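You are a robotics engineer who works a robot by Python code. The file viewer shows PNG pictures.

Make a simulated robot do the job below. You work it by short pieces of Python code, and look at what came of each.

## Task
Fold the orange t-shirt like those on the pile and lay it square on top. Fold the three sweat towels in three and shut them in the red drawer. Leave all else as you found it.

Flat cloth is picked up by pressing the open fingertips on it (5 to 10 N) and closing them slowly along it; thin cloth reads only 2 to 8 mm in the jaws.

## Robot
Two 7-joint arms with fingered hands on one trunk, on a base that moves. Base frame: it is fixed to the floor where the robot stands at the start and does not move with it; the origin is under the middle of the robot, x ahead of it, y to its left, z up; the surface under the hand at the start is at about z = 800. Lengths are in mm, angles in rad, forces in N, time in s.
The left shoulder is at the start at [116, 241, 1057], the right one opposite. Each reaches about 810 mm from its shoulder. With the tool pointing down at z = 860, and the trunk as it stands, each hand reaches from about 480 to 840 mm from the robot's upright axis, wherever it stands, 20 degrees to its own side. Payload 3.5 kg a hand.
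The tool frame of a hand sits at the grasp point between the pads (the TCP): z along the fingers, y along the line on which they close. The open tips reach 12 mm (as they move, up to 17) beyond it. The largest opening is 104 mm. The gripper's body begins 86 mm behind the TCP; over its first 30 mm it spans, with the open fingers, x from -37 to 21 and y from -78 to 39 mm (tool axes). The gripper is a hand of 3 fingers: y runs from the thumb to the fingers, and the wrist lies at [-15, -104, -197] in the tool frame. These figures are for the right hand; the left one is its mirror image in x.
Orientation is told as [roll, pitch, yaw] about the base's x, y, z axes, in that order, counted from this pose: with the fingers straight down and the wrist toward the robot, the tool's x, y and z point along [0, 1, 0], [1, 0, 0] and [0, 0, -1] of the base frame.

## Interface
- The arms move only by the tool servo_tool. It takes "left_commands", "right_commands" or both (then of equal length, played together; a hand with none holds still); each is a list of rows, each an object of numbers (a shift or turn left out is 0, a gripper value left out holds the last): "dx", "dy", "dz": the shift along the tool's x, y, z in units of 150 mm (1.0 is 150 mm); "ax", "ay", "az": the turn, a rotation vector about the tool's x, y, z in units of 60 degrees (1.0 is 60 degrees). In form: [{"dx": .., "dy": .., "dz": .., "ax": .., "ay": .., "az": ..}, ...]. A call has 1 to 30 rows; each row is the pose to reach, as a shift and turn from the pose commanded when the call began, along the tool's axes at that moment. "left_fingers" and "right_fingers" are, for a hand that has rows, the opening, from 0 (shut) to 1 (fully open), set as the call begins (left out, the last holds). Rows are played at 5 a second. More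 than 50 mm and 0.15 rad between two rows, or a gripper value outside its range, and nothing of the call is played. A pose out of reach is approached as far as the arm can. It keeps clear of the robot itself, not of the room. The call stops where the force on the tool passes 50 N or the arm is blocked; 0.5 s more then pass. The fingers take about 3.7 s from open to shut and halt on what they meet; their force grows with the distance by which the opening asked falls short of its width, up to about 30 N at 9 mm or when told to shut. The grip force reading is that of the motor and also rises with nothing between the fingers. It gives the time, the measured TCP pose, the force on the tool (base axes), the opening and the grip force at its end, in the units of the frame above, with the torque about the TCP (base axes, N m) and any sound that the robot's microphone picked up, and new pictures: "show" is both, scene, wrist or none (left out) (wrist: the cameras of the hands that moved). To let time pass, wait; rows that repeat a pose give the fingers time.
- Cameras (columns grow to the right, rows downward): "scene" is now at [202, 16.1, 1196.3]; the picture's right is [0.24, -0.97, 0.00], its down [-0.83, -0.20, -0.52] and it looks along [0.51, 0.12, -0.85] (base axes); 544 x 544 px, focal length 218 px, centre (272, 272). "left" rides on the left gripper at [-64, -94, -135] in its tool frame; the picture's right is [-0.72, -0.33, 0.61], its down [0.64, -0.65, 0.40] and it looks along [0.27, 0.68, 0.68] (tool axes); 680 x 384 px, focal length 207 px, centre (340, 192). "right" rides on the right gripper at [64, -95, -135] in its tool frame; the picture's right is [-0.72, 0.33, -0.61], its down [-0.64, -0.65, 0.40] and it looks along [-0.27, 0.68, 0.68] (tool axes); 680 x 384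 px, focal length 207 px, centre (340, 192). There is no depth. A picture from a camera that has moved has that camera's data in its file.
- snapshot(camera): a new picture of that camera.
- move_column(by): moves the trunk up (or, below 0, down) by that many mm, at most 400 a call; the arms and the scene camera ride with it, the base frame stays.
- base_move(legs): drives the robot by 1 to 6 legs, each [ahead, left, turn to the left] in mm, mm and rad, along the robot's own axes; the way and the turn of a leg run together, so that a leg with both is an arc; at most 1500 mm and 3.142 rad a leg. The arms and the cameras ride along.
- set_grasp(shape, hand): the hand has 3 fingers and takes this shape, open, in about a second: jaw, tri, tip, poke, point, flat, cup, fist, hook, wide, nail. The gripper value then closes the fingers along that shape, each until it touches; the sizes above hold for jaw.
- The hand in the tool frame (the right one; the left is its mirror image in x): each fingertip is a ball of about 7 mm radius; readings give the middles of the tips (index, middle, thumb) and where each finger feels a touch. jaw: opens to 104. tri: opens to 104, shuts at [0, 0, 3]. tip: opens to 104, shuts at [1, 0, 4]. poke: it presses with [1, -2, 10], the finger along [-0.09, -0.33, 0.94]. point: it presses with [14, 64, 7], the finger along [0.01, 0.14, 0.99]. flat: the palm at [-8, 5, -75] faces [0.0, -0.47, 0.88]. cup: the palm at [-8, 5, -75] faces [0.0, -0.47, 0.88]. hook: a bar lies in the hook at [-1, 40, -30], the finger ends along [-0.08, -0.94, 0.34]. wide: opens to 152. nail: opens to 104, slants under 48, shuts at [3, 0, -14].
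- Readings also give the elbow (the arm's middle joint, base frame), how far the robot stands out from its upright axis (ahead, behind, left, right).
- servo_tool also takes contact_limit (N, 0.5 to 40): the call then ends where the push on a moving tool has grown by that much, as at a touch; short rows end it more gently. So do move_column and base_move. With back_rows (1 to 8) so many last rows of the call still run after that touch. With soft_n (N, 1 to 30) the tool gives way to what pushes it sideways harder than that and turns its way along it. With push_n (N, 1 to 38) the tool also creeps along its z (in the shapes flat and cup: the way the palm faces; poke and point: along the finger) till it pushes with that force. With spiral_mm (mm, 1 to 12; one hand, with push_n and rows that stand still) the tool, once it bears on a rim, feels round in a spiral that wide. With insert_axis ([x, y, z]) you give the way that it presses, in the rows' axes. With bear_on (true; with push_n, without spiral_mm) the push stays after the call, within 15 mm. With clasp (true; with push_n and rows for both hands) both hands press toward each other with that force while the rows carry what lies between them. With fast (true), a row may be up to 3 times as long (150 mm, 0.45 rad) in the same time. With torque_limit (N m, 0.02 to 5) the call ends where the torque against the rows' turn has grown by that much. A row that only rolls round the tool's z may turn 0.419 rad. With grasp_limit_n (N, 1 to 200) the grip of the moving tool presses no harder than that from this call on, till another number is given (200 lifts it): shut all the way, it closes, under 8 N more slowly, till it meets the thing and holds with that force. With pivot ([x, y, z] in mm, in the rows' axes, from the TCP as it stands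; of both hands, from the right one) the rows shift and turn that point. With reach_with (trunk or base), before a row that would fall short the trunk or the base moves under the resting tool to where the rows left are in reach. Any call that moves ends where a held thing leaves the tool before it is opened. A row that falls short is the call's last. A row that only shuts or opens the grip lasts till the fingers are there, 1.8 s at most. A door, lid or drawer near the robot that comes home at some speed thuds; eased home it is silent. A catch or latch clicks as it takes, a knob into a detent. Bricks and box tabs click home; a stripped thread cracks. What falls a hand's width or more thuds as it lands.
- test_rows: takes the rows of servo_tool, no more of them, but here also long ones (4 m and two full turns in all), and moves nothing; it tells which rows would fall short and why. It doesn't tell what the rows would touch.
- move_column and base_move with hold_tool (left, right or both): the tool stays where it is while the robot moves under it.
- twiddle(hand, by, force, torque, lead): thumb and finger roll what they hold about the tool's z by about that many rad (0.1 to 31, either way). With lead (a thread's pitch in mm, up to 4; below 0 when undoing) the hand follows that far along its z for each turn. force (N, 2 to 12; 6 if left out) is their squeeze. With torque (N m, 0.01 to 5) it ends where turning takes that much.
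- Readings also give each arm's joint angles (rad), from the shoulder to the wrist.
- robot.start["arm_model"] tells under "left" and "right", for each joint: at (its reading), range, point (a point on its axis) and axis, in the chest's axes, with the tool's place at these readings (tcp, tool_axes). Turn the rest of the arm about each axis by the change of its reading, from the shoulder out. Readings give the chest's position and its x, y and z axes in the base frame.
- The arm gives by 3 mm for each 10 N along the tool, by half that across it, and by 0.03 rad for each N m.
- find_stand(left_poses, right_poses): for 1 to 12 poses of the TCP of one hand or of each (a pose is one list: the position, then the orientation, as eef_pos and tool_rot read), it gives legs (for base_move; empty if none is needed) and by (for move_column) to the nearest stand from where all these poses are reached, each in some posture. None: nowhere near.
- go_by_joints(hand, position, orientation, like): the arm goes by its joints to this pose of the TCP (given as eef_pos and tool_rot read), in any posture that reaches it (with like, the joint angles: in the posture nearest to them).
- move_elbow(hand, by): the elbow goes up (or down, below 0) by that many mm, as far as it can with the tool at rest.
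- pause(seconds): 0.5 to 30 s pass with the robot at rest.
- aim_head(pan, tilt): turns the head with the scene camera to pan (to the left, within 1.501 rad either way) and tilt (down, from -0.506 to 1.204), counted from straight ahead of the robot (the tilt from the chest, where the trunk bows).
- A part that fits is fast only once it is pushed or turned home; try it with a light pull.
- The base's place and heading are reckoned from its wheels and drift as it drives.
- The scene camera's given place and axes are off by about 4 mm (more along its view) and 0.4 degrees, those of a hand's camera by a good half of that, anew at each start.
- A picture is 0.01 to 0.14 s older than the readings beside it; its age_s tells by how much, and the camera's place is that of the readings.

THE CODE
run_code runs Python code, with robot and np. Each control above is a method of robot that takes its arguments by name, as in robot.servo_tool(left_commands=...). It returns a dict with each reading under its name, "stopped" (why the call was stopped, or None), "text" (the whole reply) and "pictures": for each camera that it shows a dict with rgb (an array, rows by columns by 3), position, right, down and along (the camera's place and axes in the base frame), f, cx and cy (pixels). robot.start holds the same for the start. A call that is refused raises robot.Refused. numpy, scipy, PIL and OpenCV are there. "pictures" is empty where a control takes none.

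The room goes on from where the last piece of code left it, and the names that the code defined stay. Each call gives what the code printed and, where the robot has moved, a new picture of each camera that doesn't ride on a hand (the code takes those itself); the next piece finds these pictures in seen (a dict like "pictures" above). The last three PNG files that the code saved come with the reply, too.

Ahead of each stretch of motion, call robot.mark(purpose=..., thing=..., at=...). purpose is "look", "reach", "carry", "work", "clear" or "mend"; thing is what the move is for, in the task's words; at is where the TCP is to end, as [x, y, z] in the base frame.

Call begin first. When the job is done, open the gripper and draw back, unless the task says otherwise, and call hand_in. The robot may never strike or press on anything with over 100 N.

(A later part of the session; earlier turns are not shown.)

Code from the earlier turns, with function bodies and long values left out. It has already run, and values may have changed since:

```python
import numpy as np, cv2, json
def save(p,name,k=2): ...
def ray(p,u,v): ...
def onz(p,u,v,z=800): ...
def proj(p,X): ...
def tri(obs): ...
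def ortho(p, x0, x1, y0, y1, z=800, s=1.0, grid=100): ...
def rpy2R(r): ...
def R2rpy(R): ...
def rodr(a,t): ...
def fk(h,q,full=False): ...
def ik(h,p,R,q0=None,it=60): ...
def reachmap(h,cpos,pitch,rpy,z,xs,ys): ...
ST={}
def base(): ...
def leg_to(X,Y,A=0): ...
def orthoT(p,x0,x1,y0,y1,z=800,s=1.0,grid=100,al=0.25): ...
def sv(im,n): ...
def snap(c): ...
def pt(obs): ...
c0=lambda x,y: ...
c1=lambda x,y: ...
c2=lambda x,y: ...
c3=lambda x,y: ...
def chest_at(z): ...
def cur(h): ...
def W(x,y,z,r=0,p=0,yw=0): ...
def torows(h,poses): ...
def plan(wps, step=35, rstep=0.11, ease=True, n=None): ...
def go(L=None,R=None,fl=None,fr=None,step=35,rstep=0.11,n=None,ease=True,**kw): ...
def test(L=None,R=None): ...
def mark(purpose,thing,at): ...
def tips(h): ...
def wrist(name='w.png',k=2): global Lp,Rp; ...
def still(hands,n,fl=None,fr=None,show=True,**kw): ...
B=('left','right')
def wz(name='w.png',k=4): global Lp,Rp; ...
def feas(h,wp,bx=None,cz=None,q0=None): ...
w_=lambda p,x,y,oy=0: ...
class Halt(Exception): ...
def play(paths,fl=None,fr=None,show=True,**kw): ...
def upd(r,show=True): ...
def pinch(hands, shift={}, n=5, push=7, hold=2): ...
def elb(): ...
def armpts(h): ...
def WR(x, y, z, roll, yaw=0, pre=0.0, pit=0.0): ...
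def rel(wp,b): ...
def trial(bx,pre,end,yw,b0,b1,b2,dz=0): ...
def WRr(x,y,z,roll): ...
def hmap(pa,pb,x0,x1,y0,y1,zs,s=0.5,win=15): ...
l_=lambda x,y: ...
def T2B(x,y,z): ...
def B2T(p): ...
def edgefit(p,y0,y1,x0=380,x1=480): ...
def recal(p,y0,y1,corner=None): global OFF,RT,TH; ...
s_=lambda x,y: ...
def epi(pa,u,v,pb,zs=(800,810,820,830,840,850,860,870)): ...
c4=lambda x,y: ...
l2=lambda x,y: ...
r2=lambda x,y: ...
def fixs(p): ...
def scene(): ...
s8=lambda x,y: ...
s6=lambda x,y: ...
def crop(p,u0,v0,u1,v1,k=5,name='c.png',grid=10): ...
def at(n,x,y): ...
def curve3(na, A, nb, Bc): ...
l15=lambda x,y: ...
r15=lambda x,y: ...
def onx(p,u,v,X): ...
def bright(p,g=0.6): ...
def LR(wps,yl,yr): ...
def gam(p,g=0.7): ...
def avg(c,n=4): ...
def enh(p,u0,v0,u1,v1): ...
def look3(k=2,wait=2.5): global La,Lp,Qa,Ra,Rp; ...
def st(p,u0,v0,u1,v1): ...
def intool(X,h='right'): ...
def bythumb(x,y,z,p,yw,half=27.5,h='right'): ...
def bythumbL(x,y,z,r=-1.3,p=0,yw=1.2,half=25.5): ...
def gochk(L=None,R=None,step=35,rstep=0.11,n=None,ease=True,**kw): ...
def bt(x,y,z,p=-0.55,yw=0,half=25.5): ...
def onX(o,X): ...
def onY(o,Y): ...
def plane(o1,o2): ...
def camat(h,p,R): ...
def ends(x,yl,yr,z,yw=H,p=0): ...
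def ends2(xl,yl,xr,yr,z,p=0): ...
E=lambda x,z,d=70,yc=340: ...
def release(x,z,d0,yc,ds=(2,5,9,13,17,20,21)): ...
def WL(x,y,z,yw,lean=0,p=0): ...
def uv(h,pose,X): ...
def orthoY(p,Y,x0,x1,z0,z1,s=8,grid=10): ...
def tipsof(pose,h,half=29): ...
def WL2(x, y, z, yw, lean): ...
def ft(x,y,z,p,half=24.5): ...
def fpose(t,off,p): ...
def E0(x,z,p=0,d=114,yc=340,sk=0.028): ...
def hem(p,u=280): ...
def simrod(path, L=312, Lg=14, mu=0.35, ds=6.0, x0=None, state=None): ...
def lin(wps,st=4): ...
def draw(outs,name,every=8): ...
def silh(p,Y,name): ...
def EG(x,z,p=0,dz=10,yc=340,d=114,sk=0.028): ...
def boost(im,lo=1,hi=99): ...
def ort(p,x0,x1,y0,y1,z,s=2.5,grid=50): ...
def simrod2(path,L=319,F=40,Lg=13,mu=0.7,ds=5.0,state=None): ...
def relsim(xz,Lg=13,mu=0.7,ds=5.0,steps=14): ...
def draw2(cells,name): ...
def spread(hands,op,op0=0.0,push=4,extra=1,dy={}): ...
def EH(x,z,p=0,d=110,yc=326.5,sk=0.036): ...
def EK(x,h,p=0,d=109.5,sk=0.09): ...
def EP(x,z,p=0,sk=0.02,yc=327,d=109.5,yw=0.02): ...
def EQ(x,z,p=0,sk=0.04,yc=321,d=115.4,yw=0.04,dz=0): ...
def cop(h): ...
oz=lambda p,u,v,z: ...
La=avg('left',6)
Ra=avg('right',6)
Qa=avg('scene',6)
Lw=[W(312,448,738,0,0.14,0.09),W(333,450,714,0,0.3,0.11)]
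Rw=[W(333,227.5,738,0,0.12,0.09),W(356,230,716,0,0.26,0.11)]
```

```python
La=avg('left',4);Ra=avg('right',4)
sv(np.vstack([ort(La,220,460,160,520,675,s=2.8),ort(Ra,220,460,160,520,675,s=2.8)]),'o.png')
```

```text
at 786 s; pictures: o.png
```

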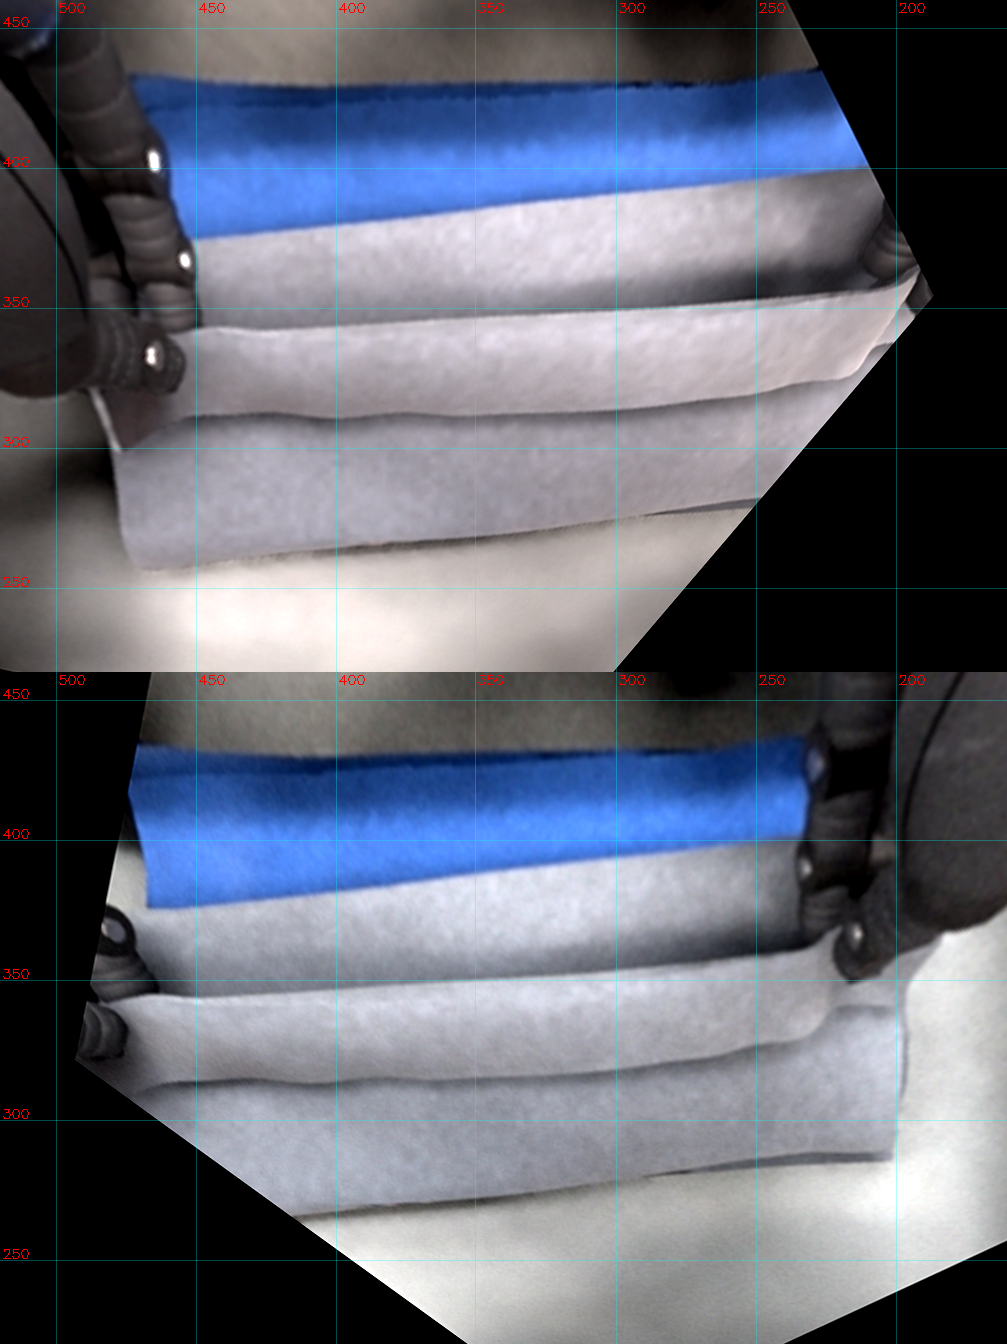

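```python
mark('clear','grey sweat towel',(335,340,785))
Lp_=[W(333,450,z,0,p,0.11) for z,p in [(714,.3),(714,.3),(714,.3),(715,.3),(717,.3),(721,.3),(728,.29),(738,.27),(752,.24)]]+[W(329,450,768,0,.2,.1),W(325,450,780,0,.16,.09),W(323,450,785,0,.15,.09)]
Rp_=[W(356,230,z,0,p,0.11) for z,p in [(716,.26),(716,.26),(716,.26),(717,.26),(719,.26),(723,.26),(730,.25),(740,.23),(754,.2)]]+[W(351,230,770,0,.17,.1),W(346,230,781,0,.15,.09),W(344,230,785,0,.15,.09)]
try: play({'left':Lp_,'right':Rp_},fl=0.42,fr=0.42)
except Halt as e: print('halt',e)
look3()
sv(np.vstack([ort(La,220,460,160,520,680,s=2.8),ort(Ra,220,460,160,520,680,s=2.8)]),'o.png')
```

```text
t 789.2 | l [323.7 449.8 785.3] [0.   0.15 0.09] F[0.3, -0.6, 0.4] gap 43.7 gf 0 | r [343.7 229.2 785.3] [-0.    0.15  0.09] F[0.9, 0.0, -0.5] gap 43.9 gf 0 {'stops so far': 1}
at 789 s; pictures: scene, w.png, o.png
```

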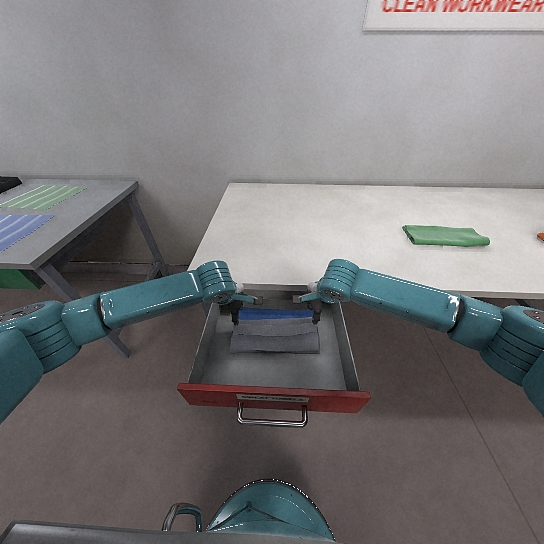

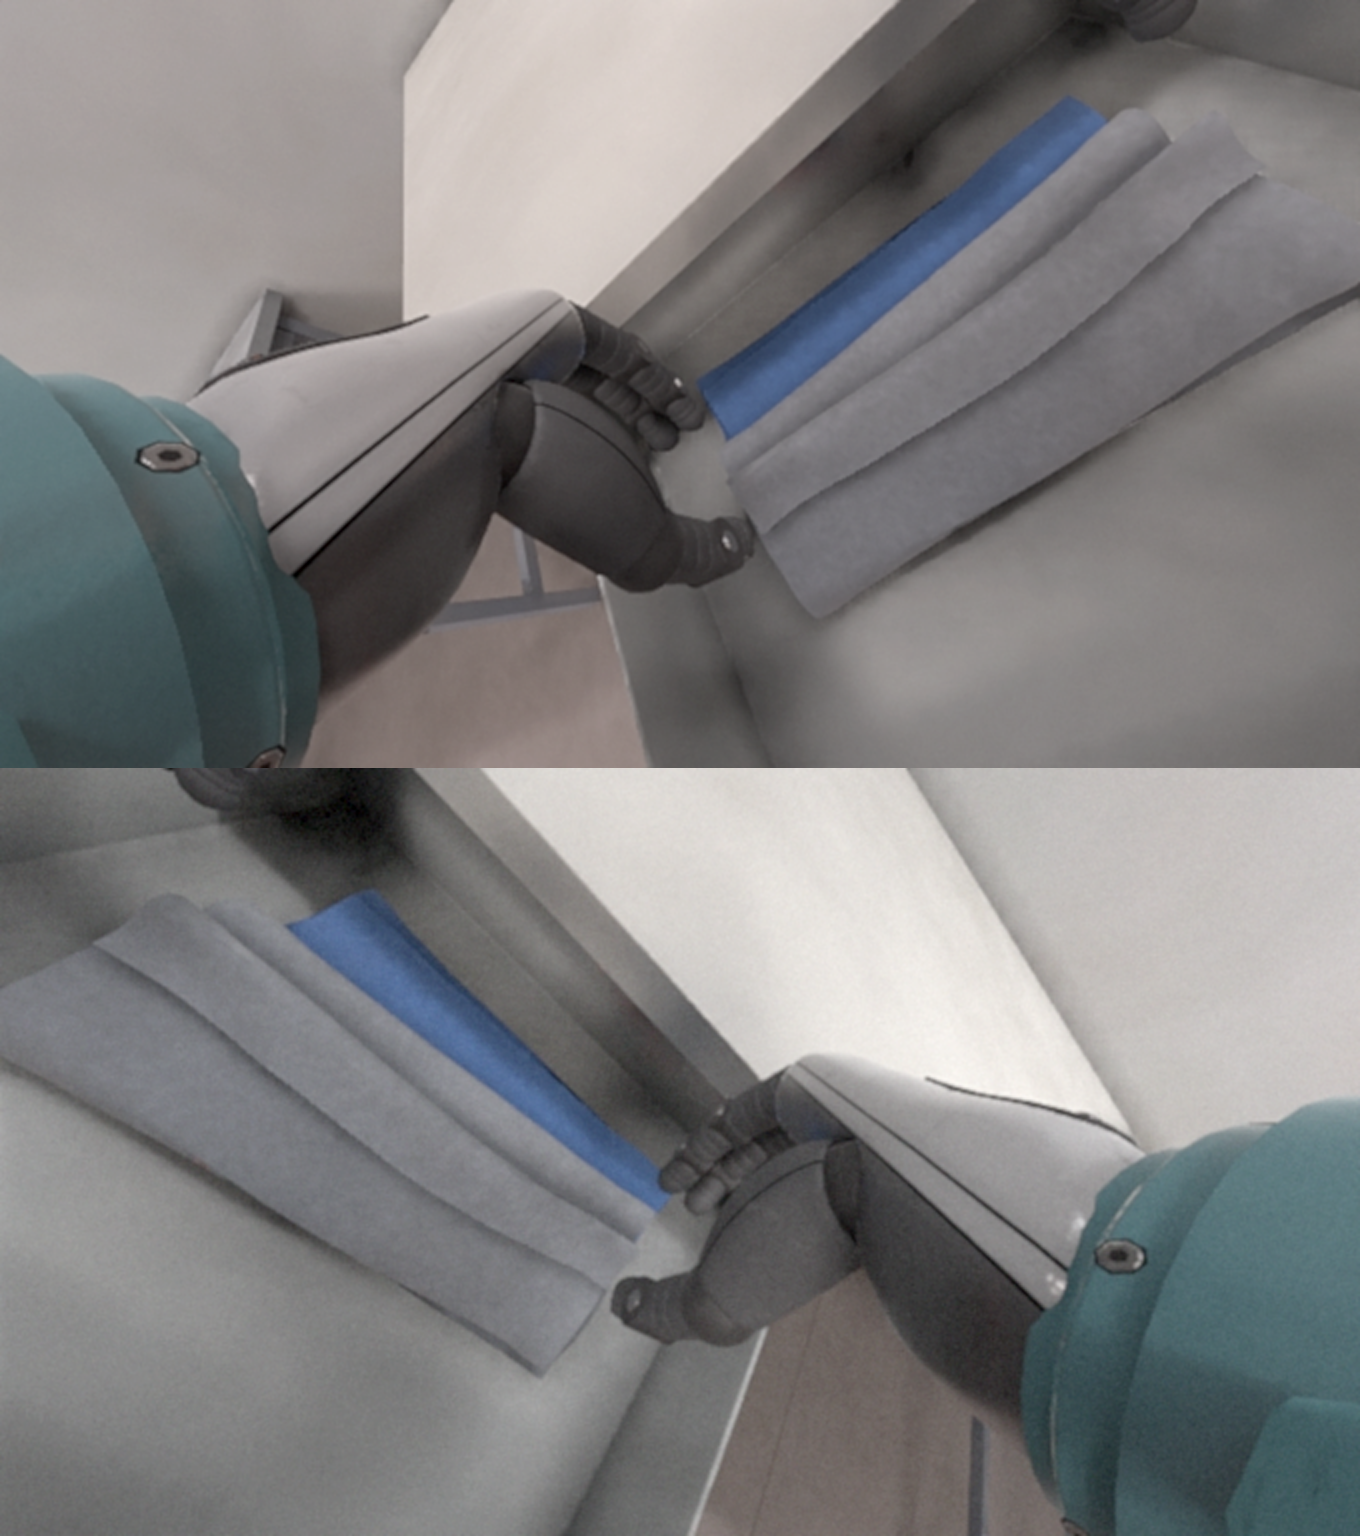

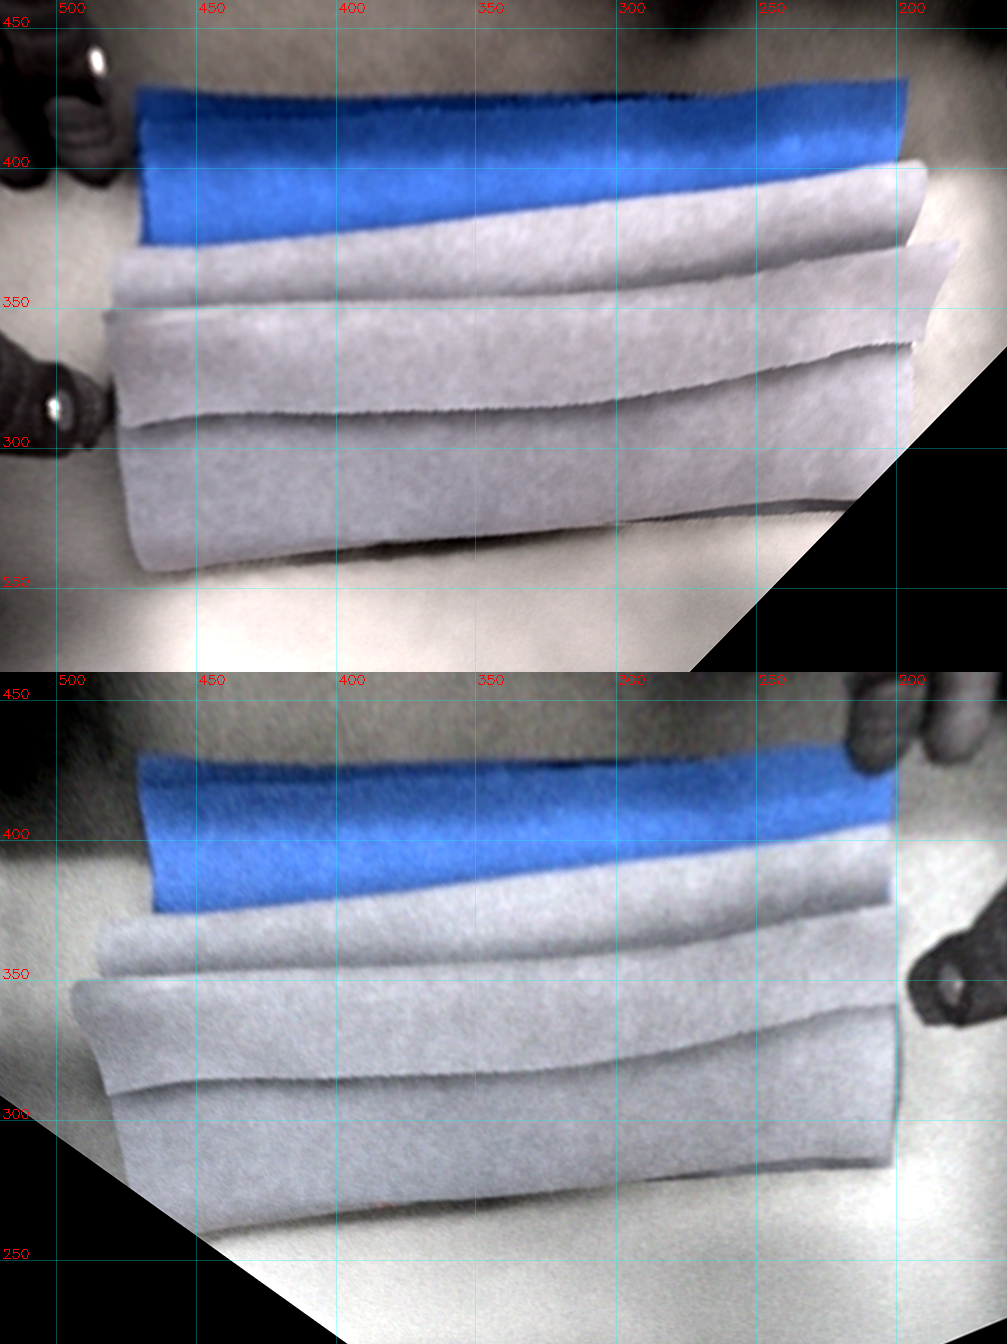

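```python
La=avg('left',6);Ra=avg('right',6);Qa=avg('scene',6)
crop(st(La,335,170,455,320),335,170,455,320,k=8,name='c.png')
crop(st(Ra,0,40,210,190),0,40,210,190,k=6,name='d.png')
crop(st(La,500,30,680,170),500,30,680,170,k=7,name='e.png')
```

```text
at 789 s; pictures: c.png, d.png, e.png
```

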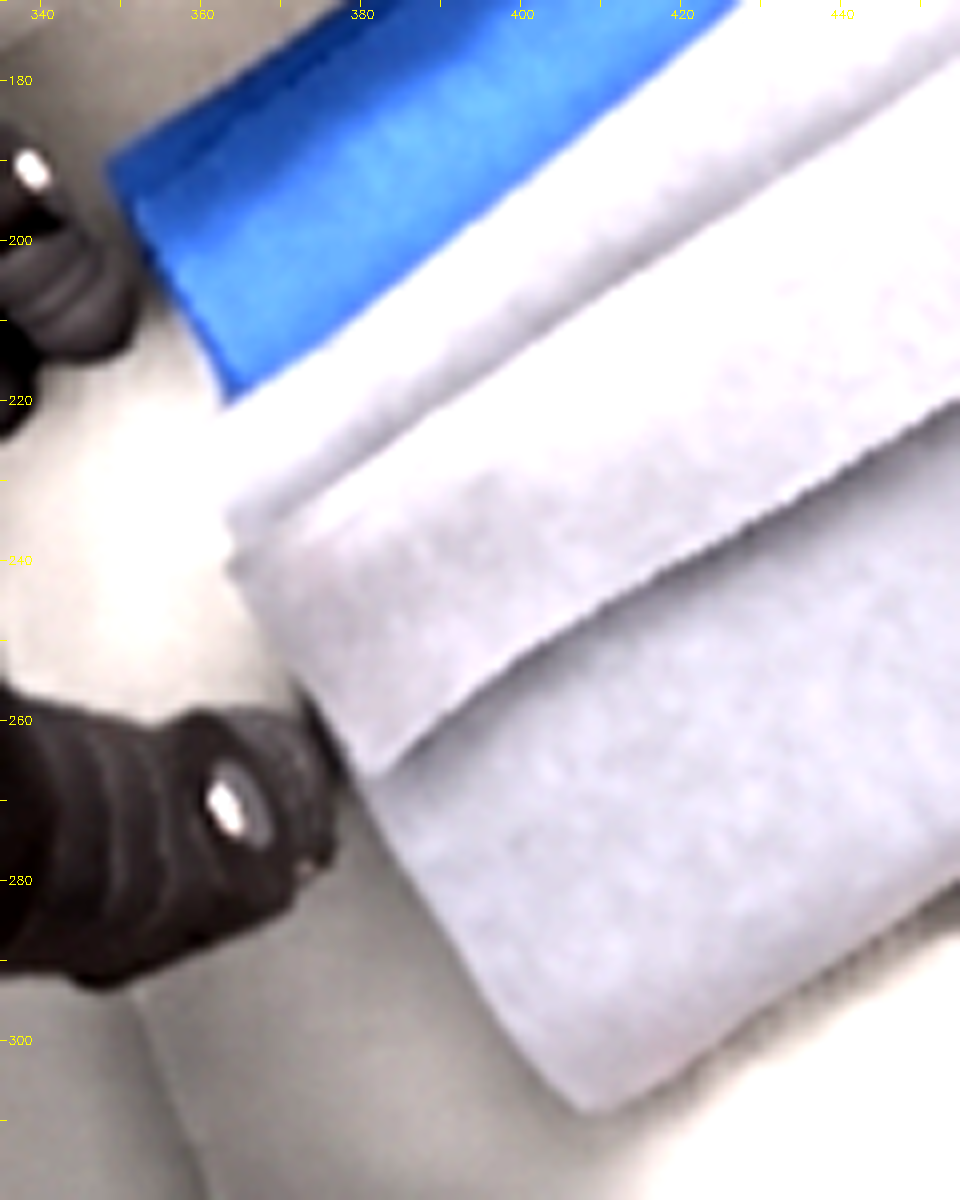

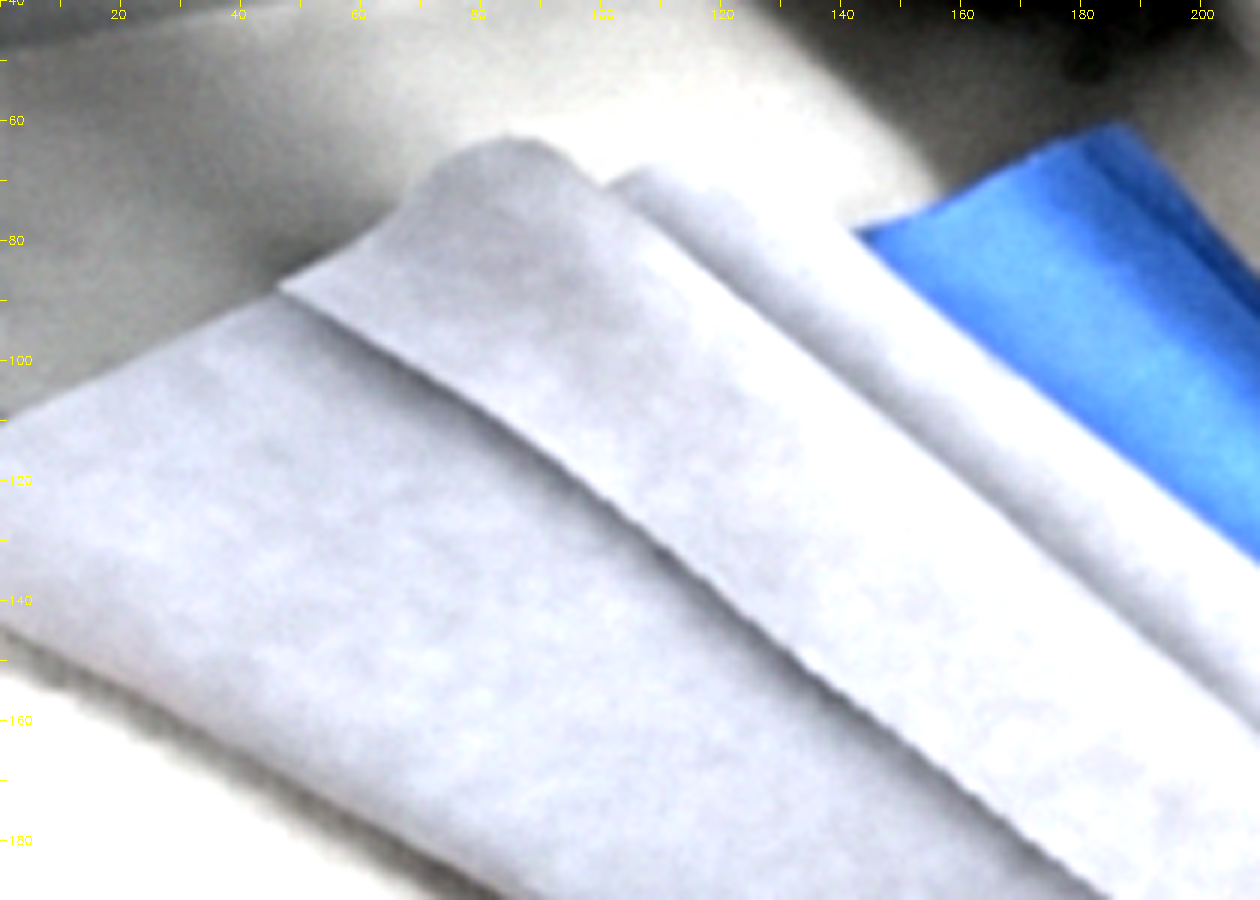

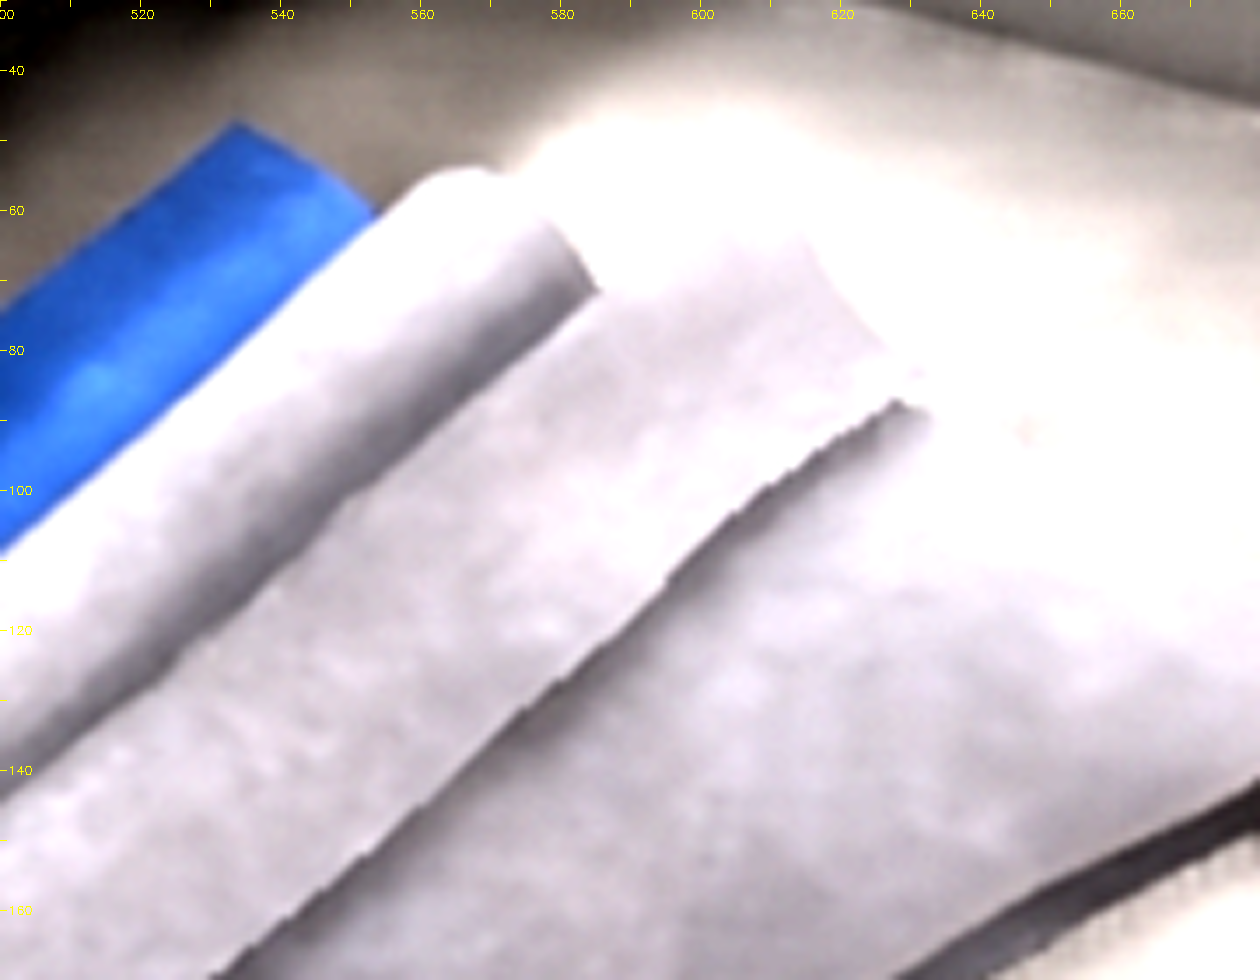

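```python
crop(st(Ra,235,180,355,320),235,180,355,320,k=8,name='f.png')
crop(st(Qa,222,295,330,365),222,295,330,365,k=11,name='g.png',grid=10)
```

```text
at 789 s; pictures: f.png, g.png
```

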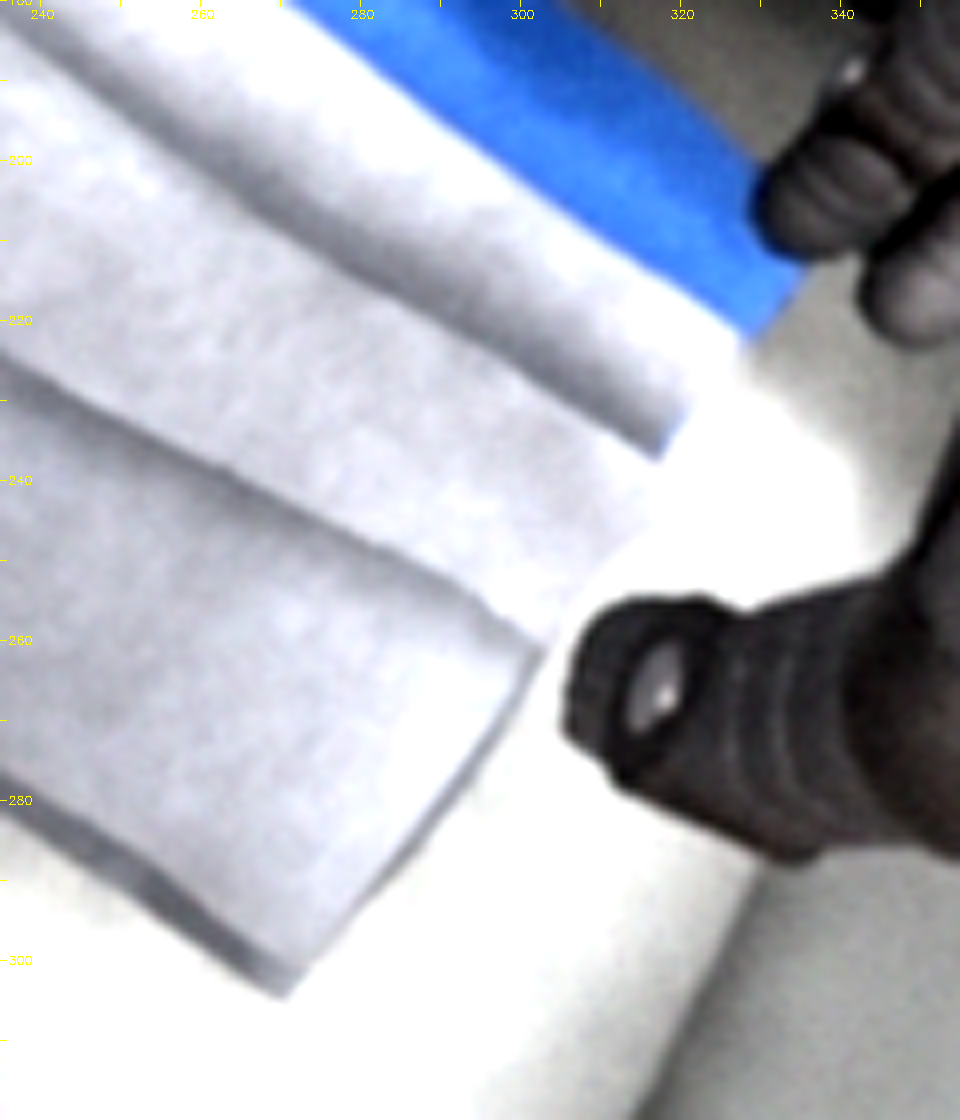

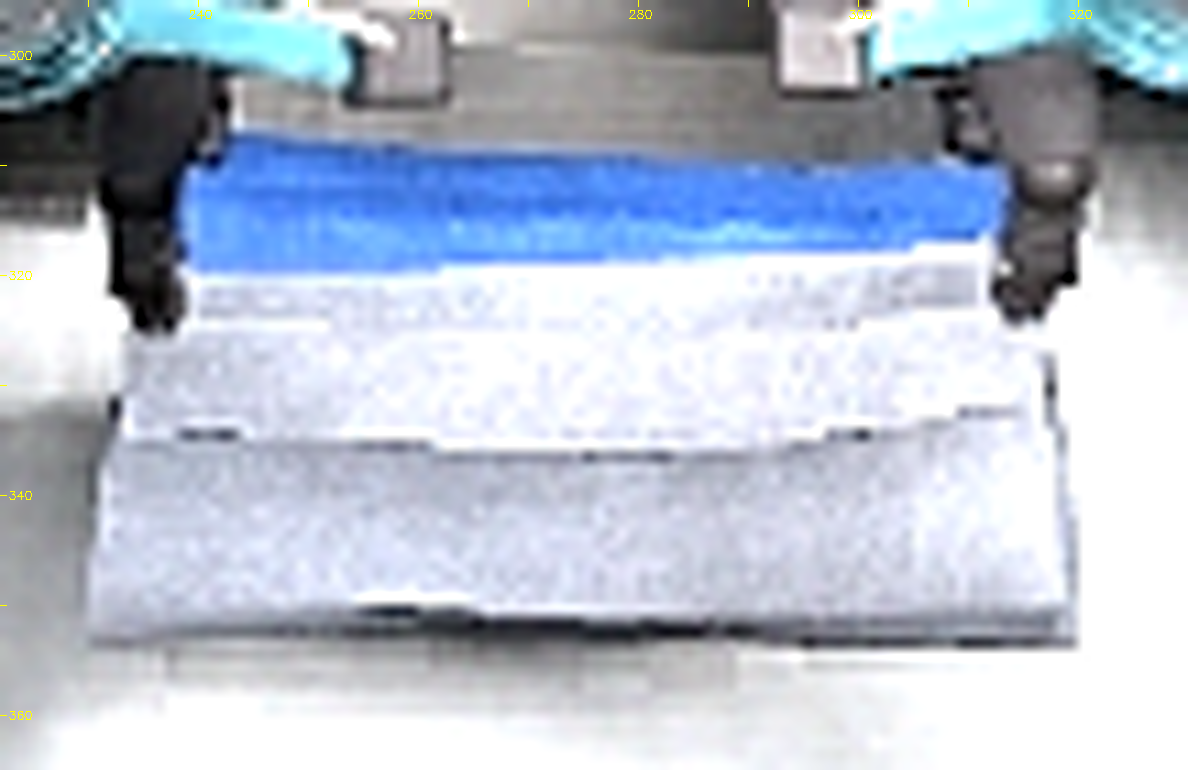

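```python
print('lip corner L',pt([at('c',378,778),at('d',278,287)]))
print('lip corner R',pt([at('e',915,398),at('f',548,650)]))
print('blue far corner L',pt([at('c',105,165),at('d',1122,122)]),' R',pt([at('e',236,121),at('f',835,215)]))
for Y in (472,477):
    print(Y,[onY(at('d',*u),Y) for u in [(0,422),(140,350),(278,287),(390,210),(440,160),(510,133),(570,155),(605,188),(650,165),(700,165),(855,232),(930,207),(1085,138)]])
for Y in (200,204):
    print(Y,[onY(at('e',*u),Y) for u in [(236,121),(375,215),(470,166),(550,215),(600,292),(780,200),(850,320),(915,398)]])
import itertools
im=np.vstack([boost(orthoY(Ra,240,450,645,730,476,s=5)) if False else np.zeros((1,1,3))]) if False else None
```

```text
lip corner L (array([304.8, 468.8, 696. ]), [array([-0.6, -0.9]), array([-1.4,  0.8])])
lip corner R (array([334.1, 205.1, 696.3]), [array([-3.1, -2. ]), array([-1.5,  1.9])])
blue far corner L (array([431.5, 472.2, 676.9]), [array([-0.4, -0.4]), array([-0.5,  0.5])])  R (array([422.4, 208.3, 698.9]), [array([-1.7, -2. ]), array([-1.4,  1.4])])
472 [array([275.8, 472. , 682.7]), array([291.1, 472. , 688. ]), array([306.6, 472. , 692.2]), array([321.6, 472. , 700.2]), array([329.4, 472. , 706.3]), array([338. , 472. , 708.1]), array([343.3, 472. , 702. ]), array([345.6, 472. , 694.6]), array([352.2, 472. , 696.7]), array([358.6, 472. , 694.3]), array([378.2, 472. , 670.6]), array([392., 472., 671.]), array([423.8, 472. , 676.6])]
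477 [array([276.1, 477. , 676. ]), array([291.8, 477. , 681.4]), array([307.7, 477. , 685.7]), array([323.1, 477. , 693.9]), array([331.1, 477. , 700.2]), array([339.9, 477. , 702. ]), array([345.4, 477. , 695.8]), array([347.8, 477. , 688.1]), array([354.6, 477. , 690.3]), array([361.1, 477. , 687.8]), array([381.3, 477. , 663.5]), array([395.4, 477. , 664. ]), array([428. , 477. , 669.6])]
200 [array([428., 200., 686.]), array([402.6, 200. , 680.6]), array([391.9, 200. , 694.8]), array([379.8, 200. , 692.5]), array([370. , 200. , 684.3]), array([356.6, 200. , 706.8]), array([343.8, 200. , 695.3]), array([333.7, 200. , 688.8])]
204 [array([424.1, 204. , 691.5]), array([399.3, 204. , 686.2]), array([388.8, 204. , 700.1]), array([377. , 204. , 697.9]), array([367.5, 204. , 689.9]), array([354.4, 204. , 711.9]), array([341.8, 204. , 700.6]), array([332. , 204. , 694.2])]
at 789 s; pictures: none, as the robot has not moved
```

```python
def byf(h,x,y,zb,p=0.15,yw=0.1):
    R=rpy2R([0,p,yw]);t=np.array(ST[h+'_fingertips'][:2]).mean(0)
    return (np.array([x,y,zb+7.0])-R@t,R)
prof=[(-6,712),(-2,692),(4,687),(15,687),(30,689),(45,693),(60,698),(68,708)]
Lw=[byf('left',310+a,424+a*0.1,z) for a,z in prof]
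Rw=[byf('right',327+a,250+a*0.1,z+1) for a,z in prof]
print([w[0].round() for w in Lw],[w[0].round() for w in Rw])
test(Lw,Rw)
```

```text
[array([277., 418., 727.]), array([281., 418., 707.]), array([287., 419., 702.]), array([298., 420., 702.]), array([313., 422., 704.]), array([328., 423., 708.]), array([343., 425., 713.]), array([351., 425., 723.])] [array([293., 249., 728.]), array([297., 250., 708.]), array([303., 250., 703.]), array([314., 251., 703.]), array([329., 253., 705.]), array([344., 254., 709.]), array([359., 256., 714.]), array([367., 257., 724.])]
every row is in reach
left fingertips at the last pose, as now bent (base frame): [[498.0, 246.0, 715.0], [503.0, 263.0, 715.0], [444.0, 268.0, 724.0]]
right fingertips at the last pose, as now bent (base frame): [[453.0, 95.0, 716.0], [449.0, 79.0, 716.0], [396.0, 106.0, 725.0]]
at 789 s; pictures: scene
```

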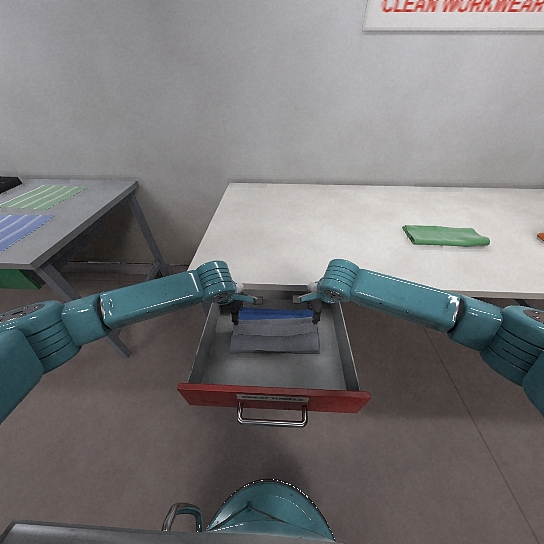

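```python
mark('work','grey sweat towel',(340,340,708))
prof=[(-6,712),(-2,692),(4,687),(15,687),(30,689),(45,692),(54,695)]
Lw=[byf('left',310+a,424+a*0.1,z,p=0.13) for a,z in prof]
Rw=[byf('right',327+a,250+a*0.1,z+1,p=0.13) for a,z in prof]
P1=plan({'left':Lw[:2],'right':Rw[:2]},step=22,ease=True)
P2={'left':[],'right':[]}
for h,w in (('left',Lw),('right',Rw)):
    a_=np.array([p[0] for p in prof[1:]]);pp=np.array([q[0] for q in w[1:]])
    for a in [1,6,13,21,29,37,45,51,54]:
        P2[h].append((np.array([np.interp(a,a_,pp[:,k]) for k in range(3)]),w[0][1]))
try: play({h:P1[h]+P2[h] for h in B})
except Halt as e: print('halt',e)
look3()
```

```text
t 792.7 | l [336.4 424.2 709.5] [0.   0.13 0.1 ] F[-0.4, -0.5, 0.8] gap 43.7 gf 0 | r [353.2 255.7 710. ] [0.   0.13 0.11] F[0.3, 0.4, 0.0] gap 43.7 gf 0 {'stops so far': 1}
at 793 s; pictures: scene, w.png
```

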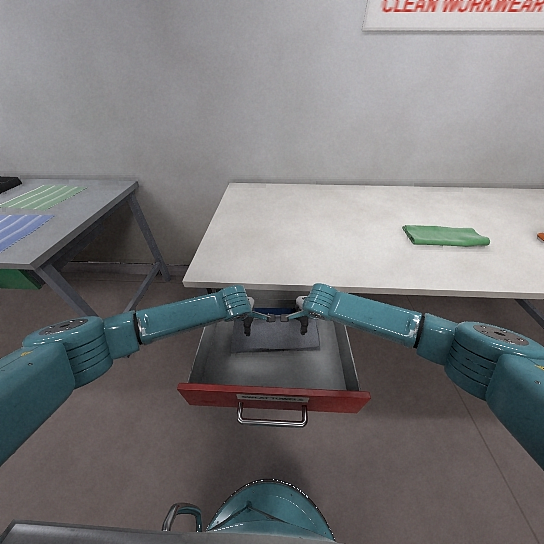

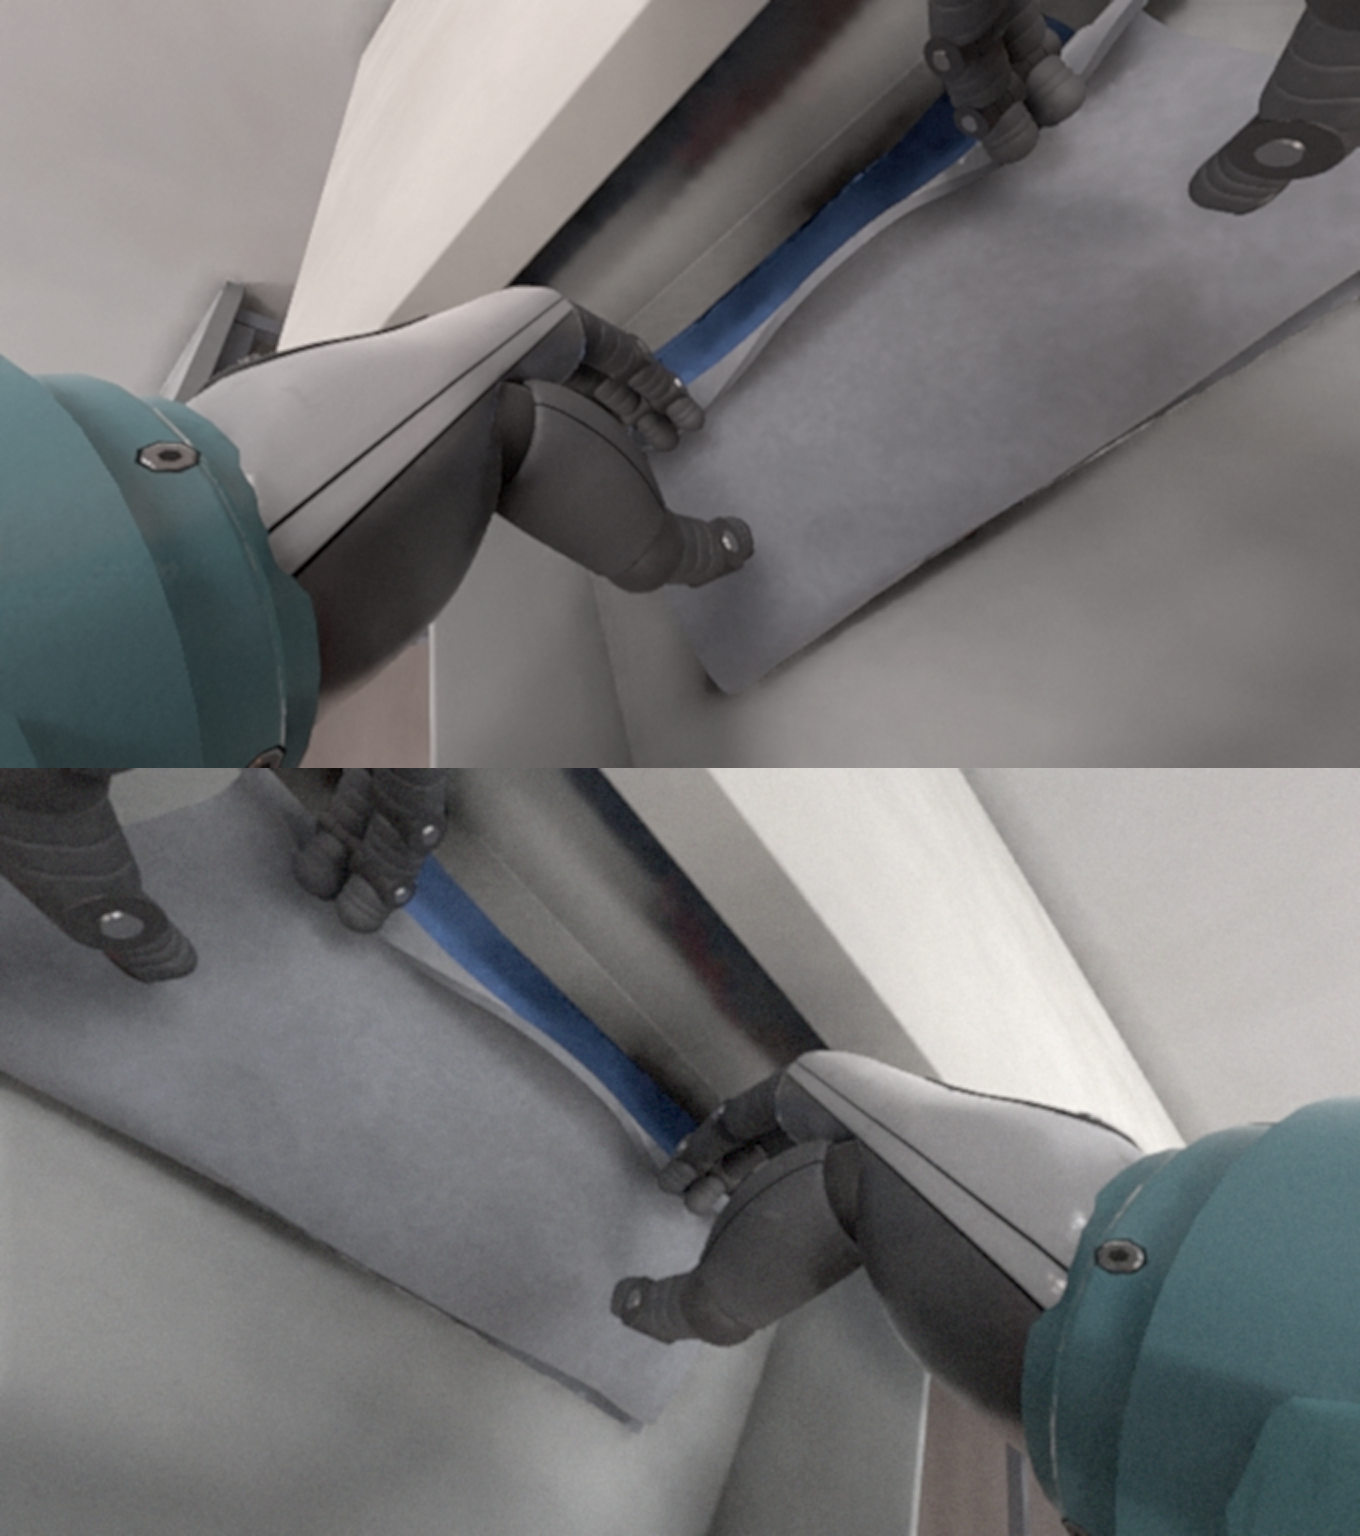

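```python
mark('work','grey sweat towel',(345,340,790))
prof=[(59,697,.12),(65,701,.1),(70,708,.08),(72,720,.06),(70,740,.04),(62,762,.02),(54,776,0),(51,780,0)]
Lw=[byf('left',310+a,424+a*0.1,z,p=p) for a,z,p in prof]
Rw=[byf('right',327+a,250+a*0.1,z+1,p=p) for a,z,p in prof]
print([w[0].round() for w in Rw])
try: play({'left':Lw,'right':Rw})
except Halt as e: print('halt',e)
look3()
sv(np.vstack([ort(La,220,460,160,520,685,s=2.8),ort(Ra,220,460,160,520,685,s=2.8)]),'o.png')
```

```text
[array([358., 256., 712.]), array([364., 256., 715.]), array([368., 257., 722.]), array([370., 257., 733.]), array([368., 257., 753.]), array([360., 256., 774.]), array([352., 255., 788.]), array([349., 255., 792.])]
t 794.7 | l [333.  424.3 790.8] [-0.  -0.   0.1] F[0.4, -0.4, -0.1] gap 43.7 gf 0 | r [348.8 254.9 791.8] [-0.  -0.   0.1] F[0.3, 0.5, -0.2] gap 43.7 gf 0 {'stops so far': 1}
at 795 s; pictures: scene, w.png, o.png
```

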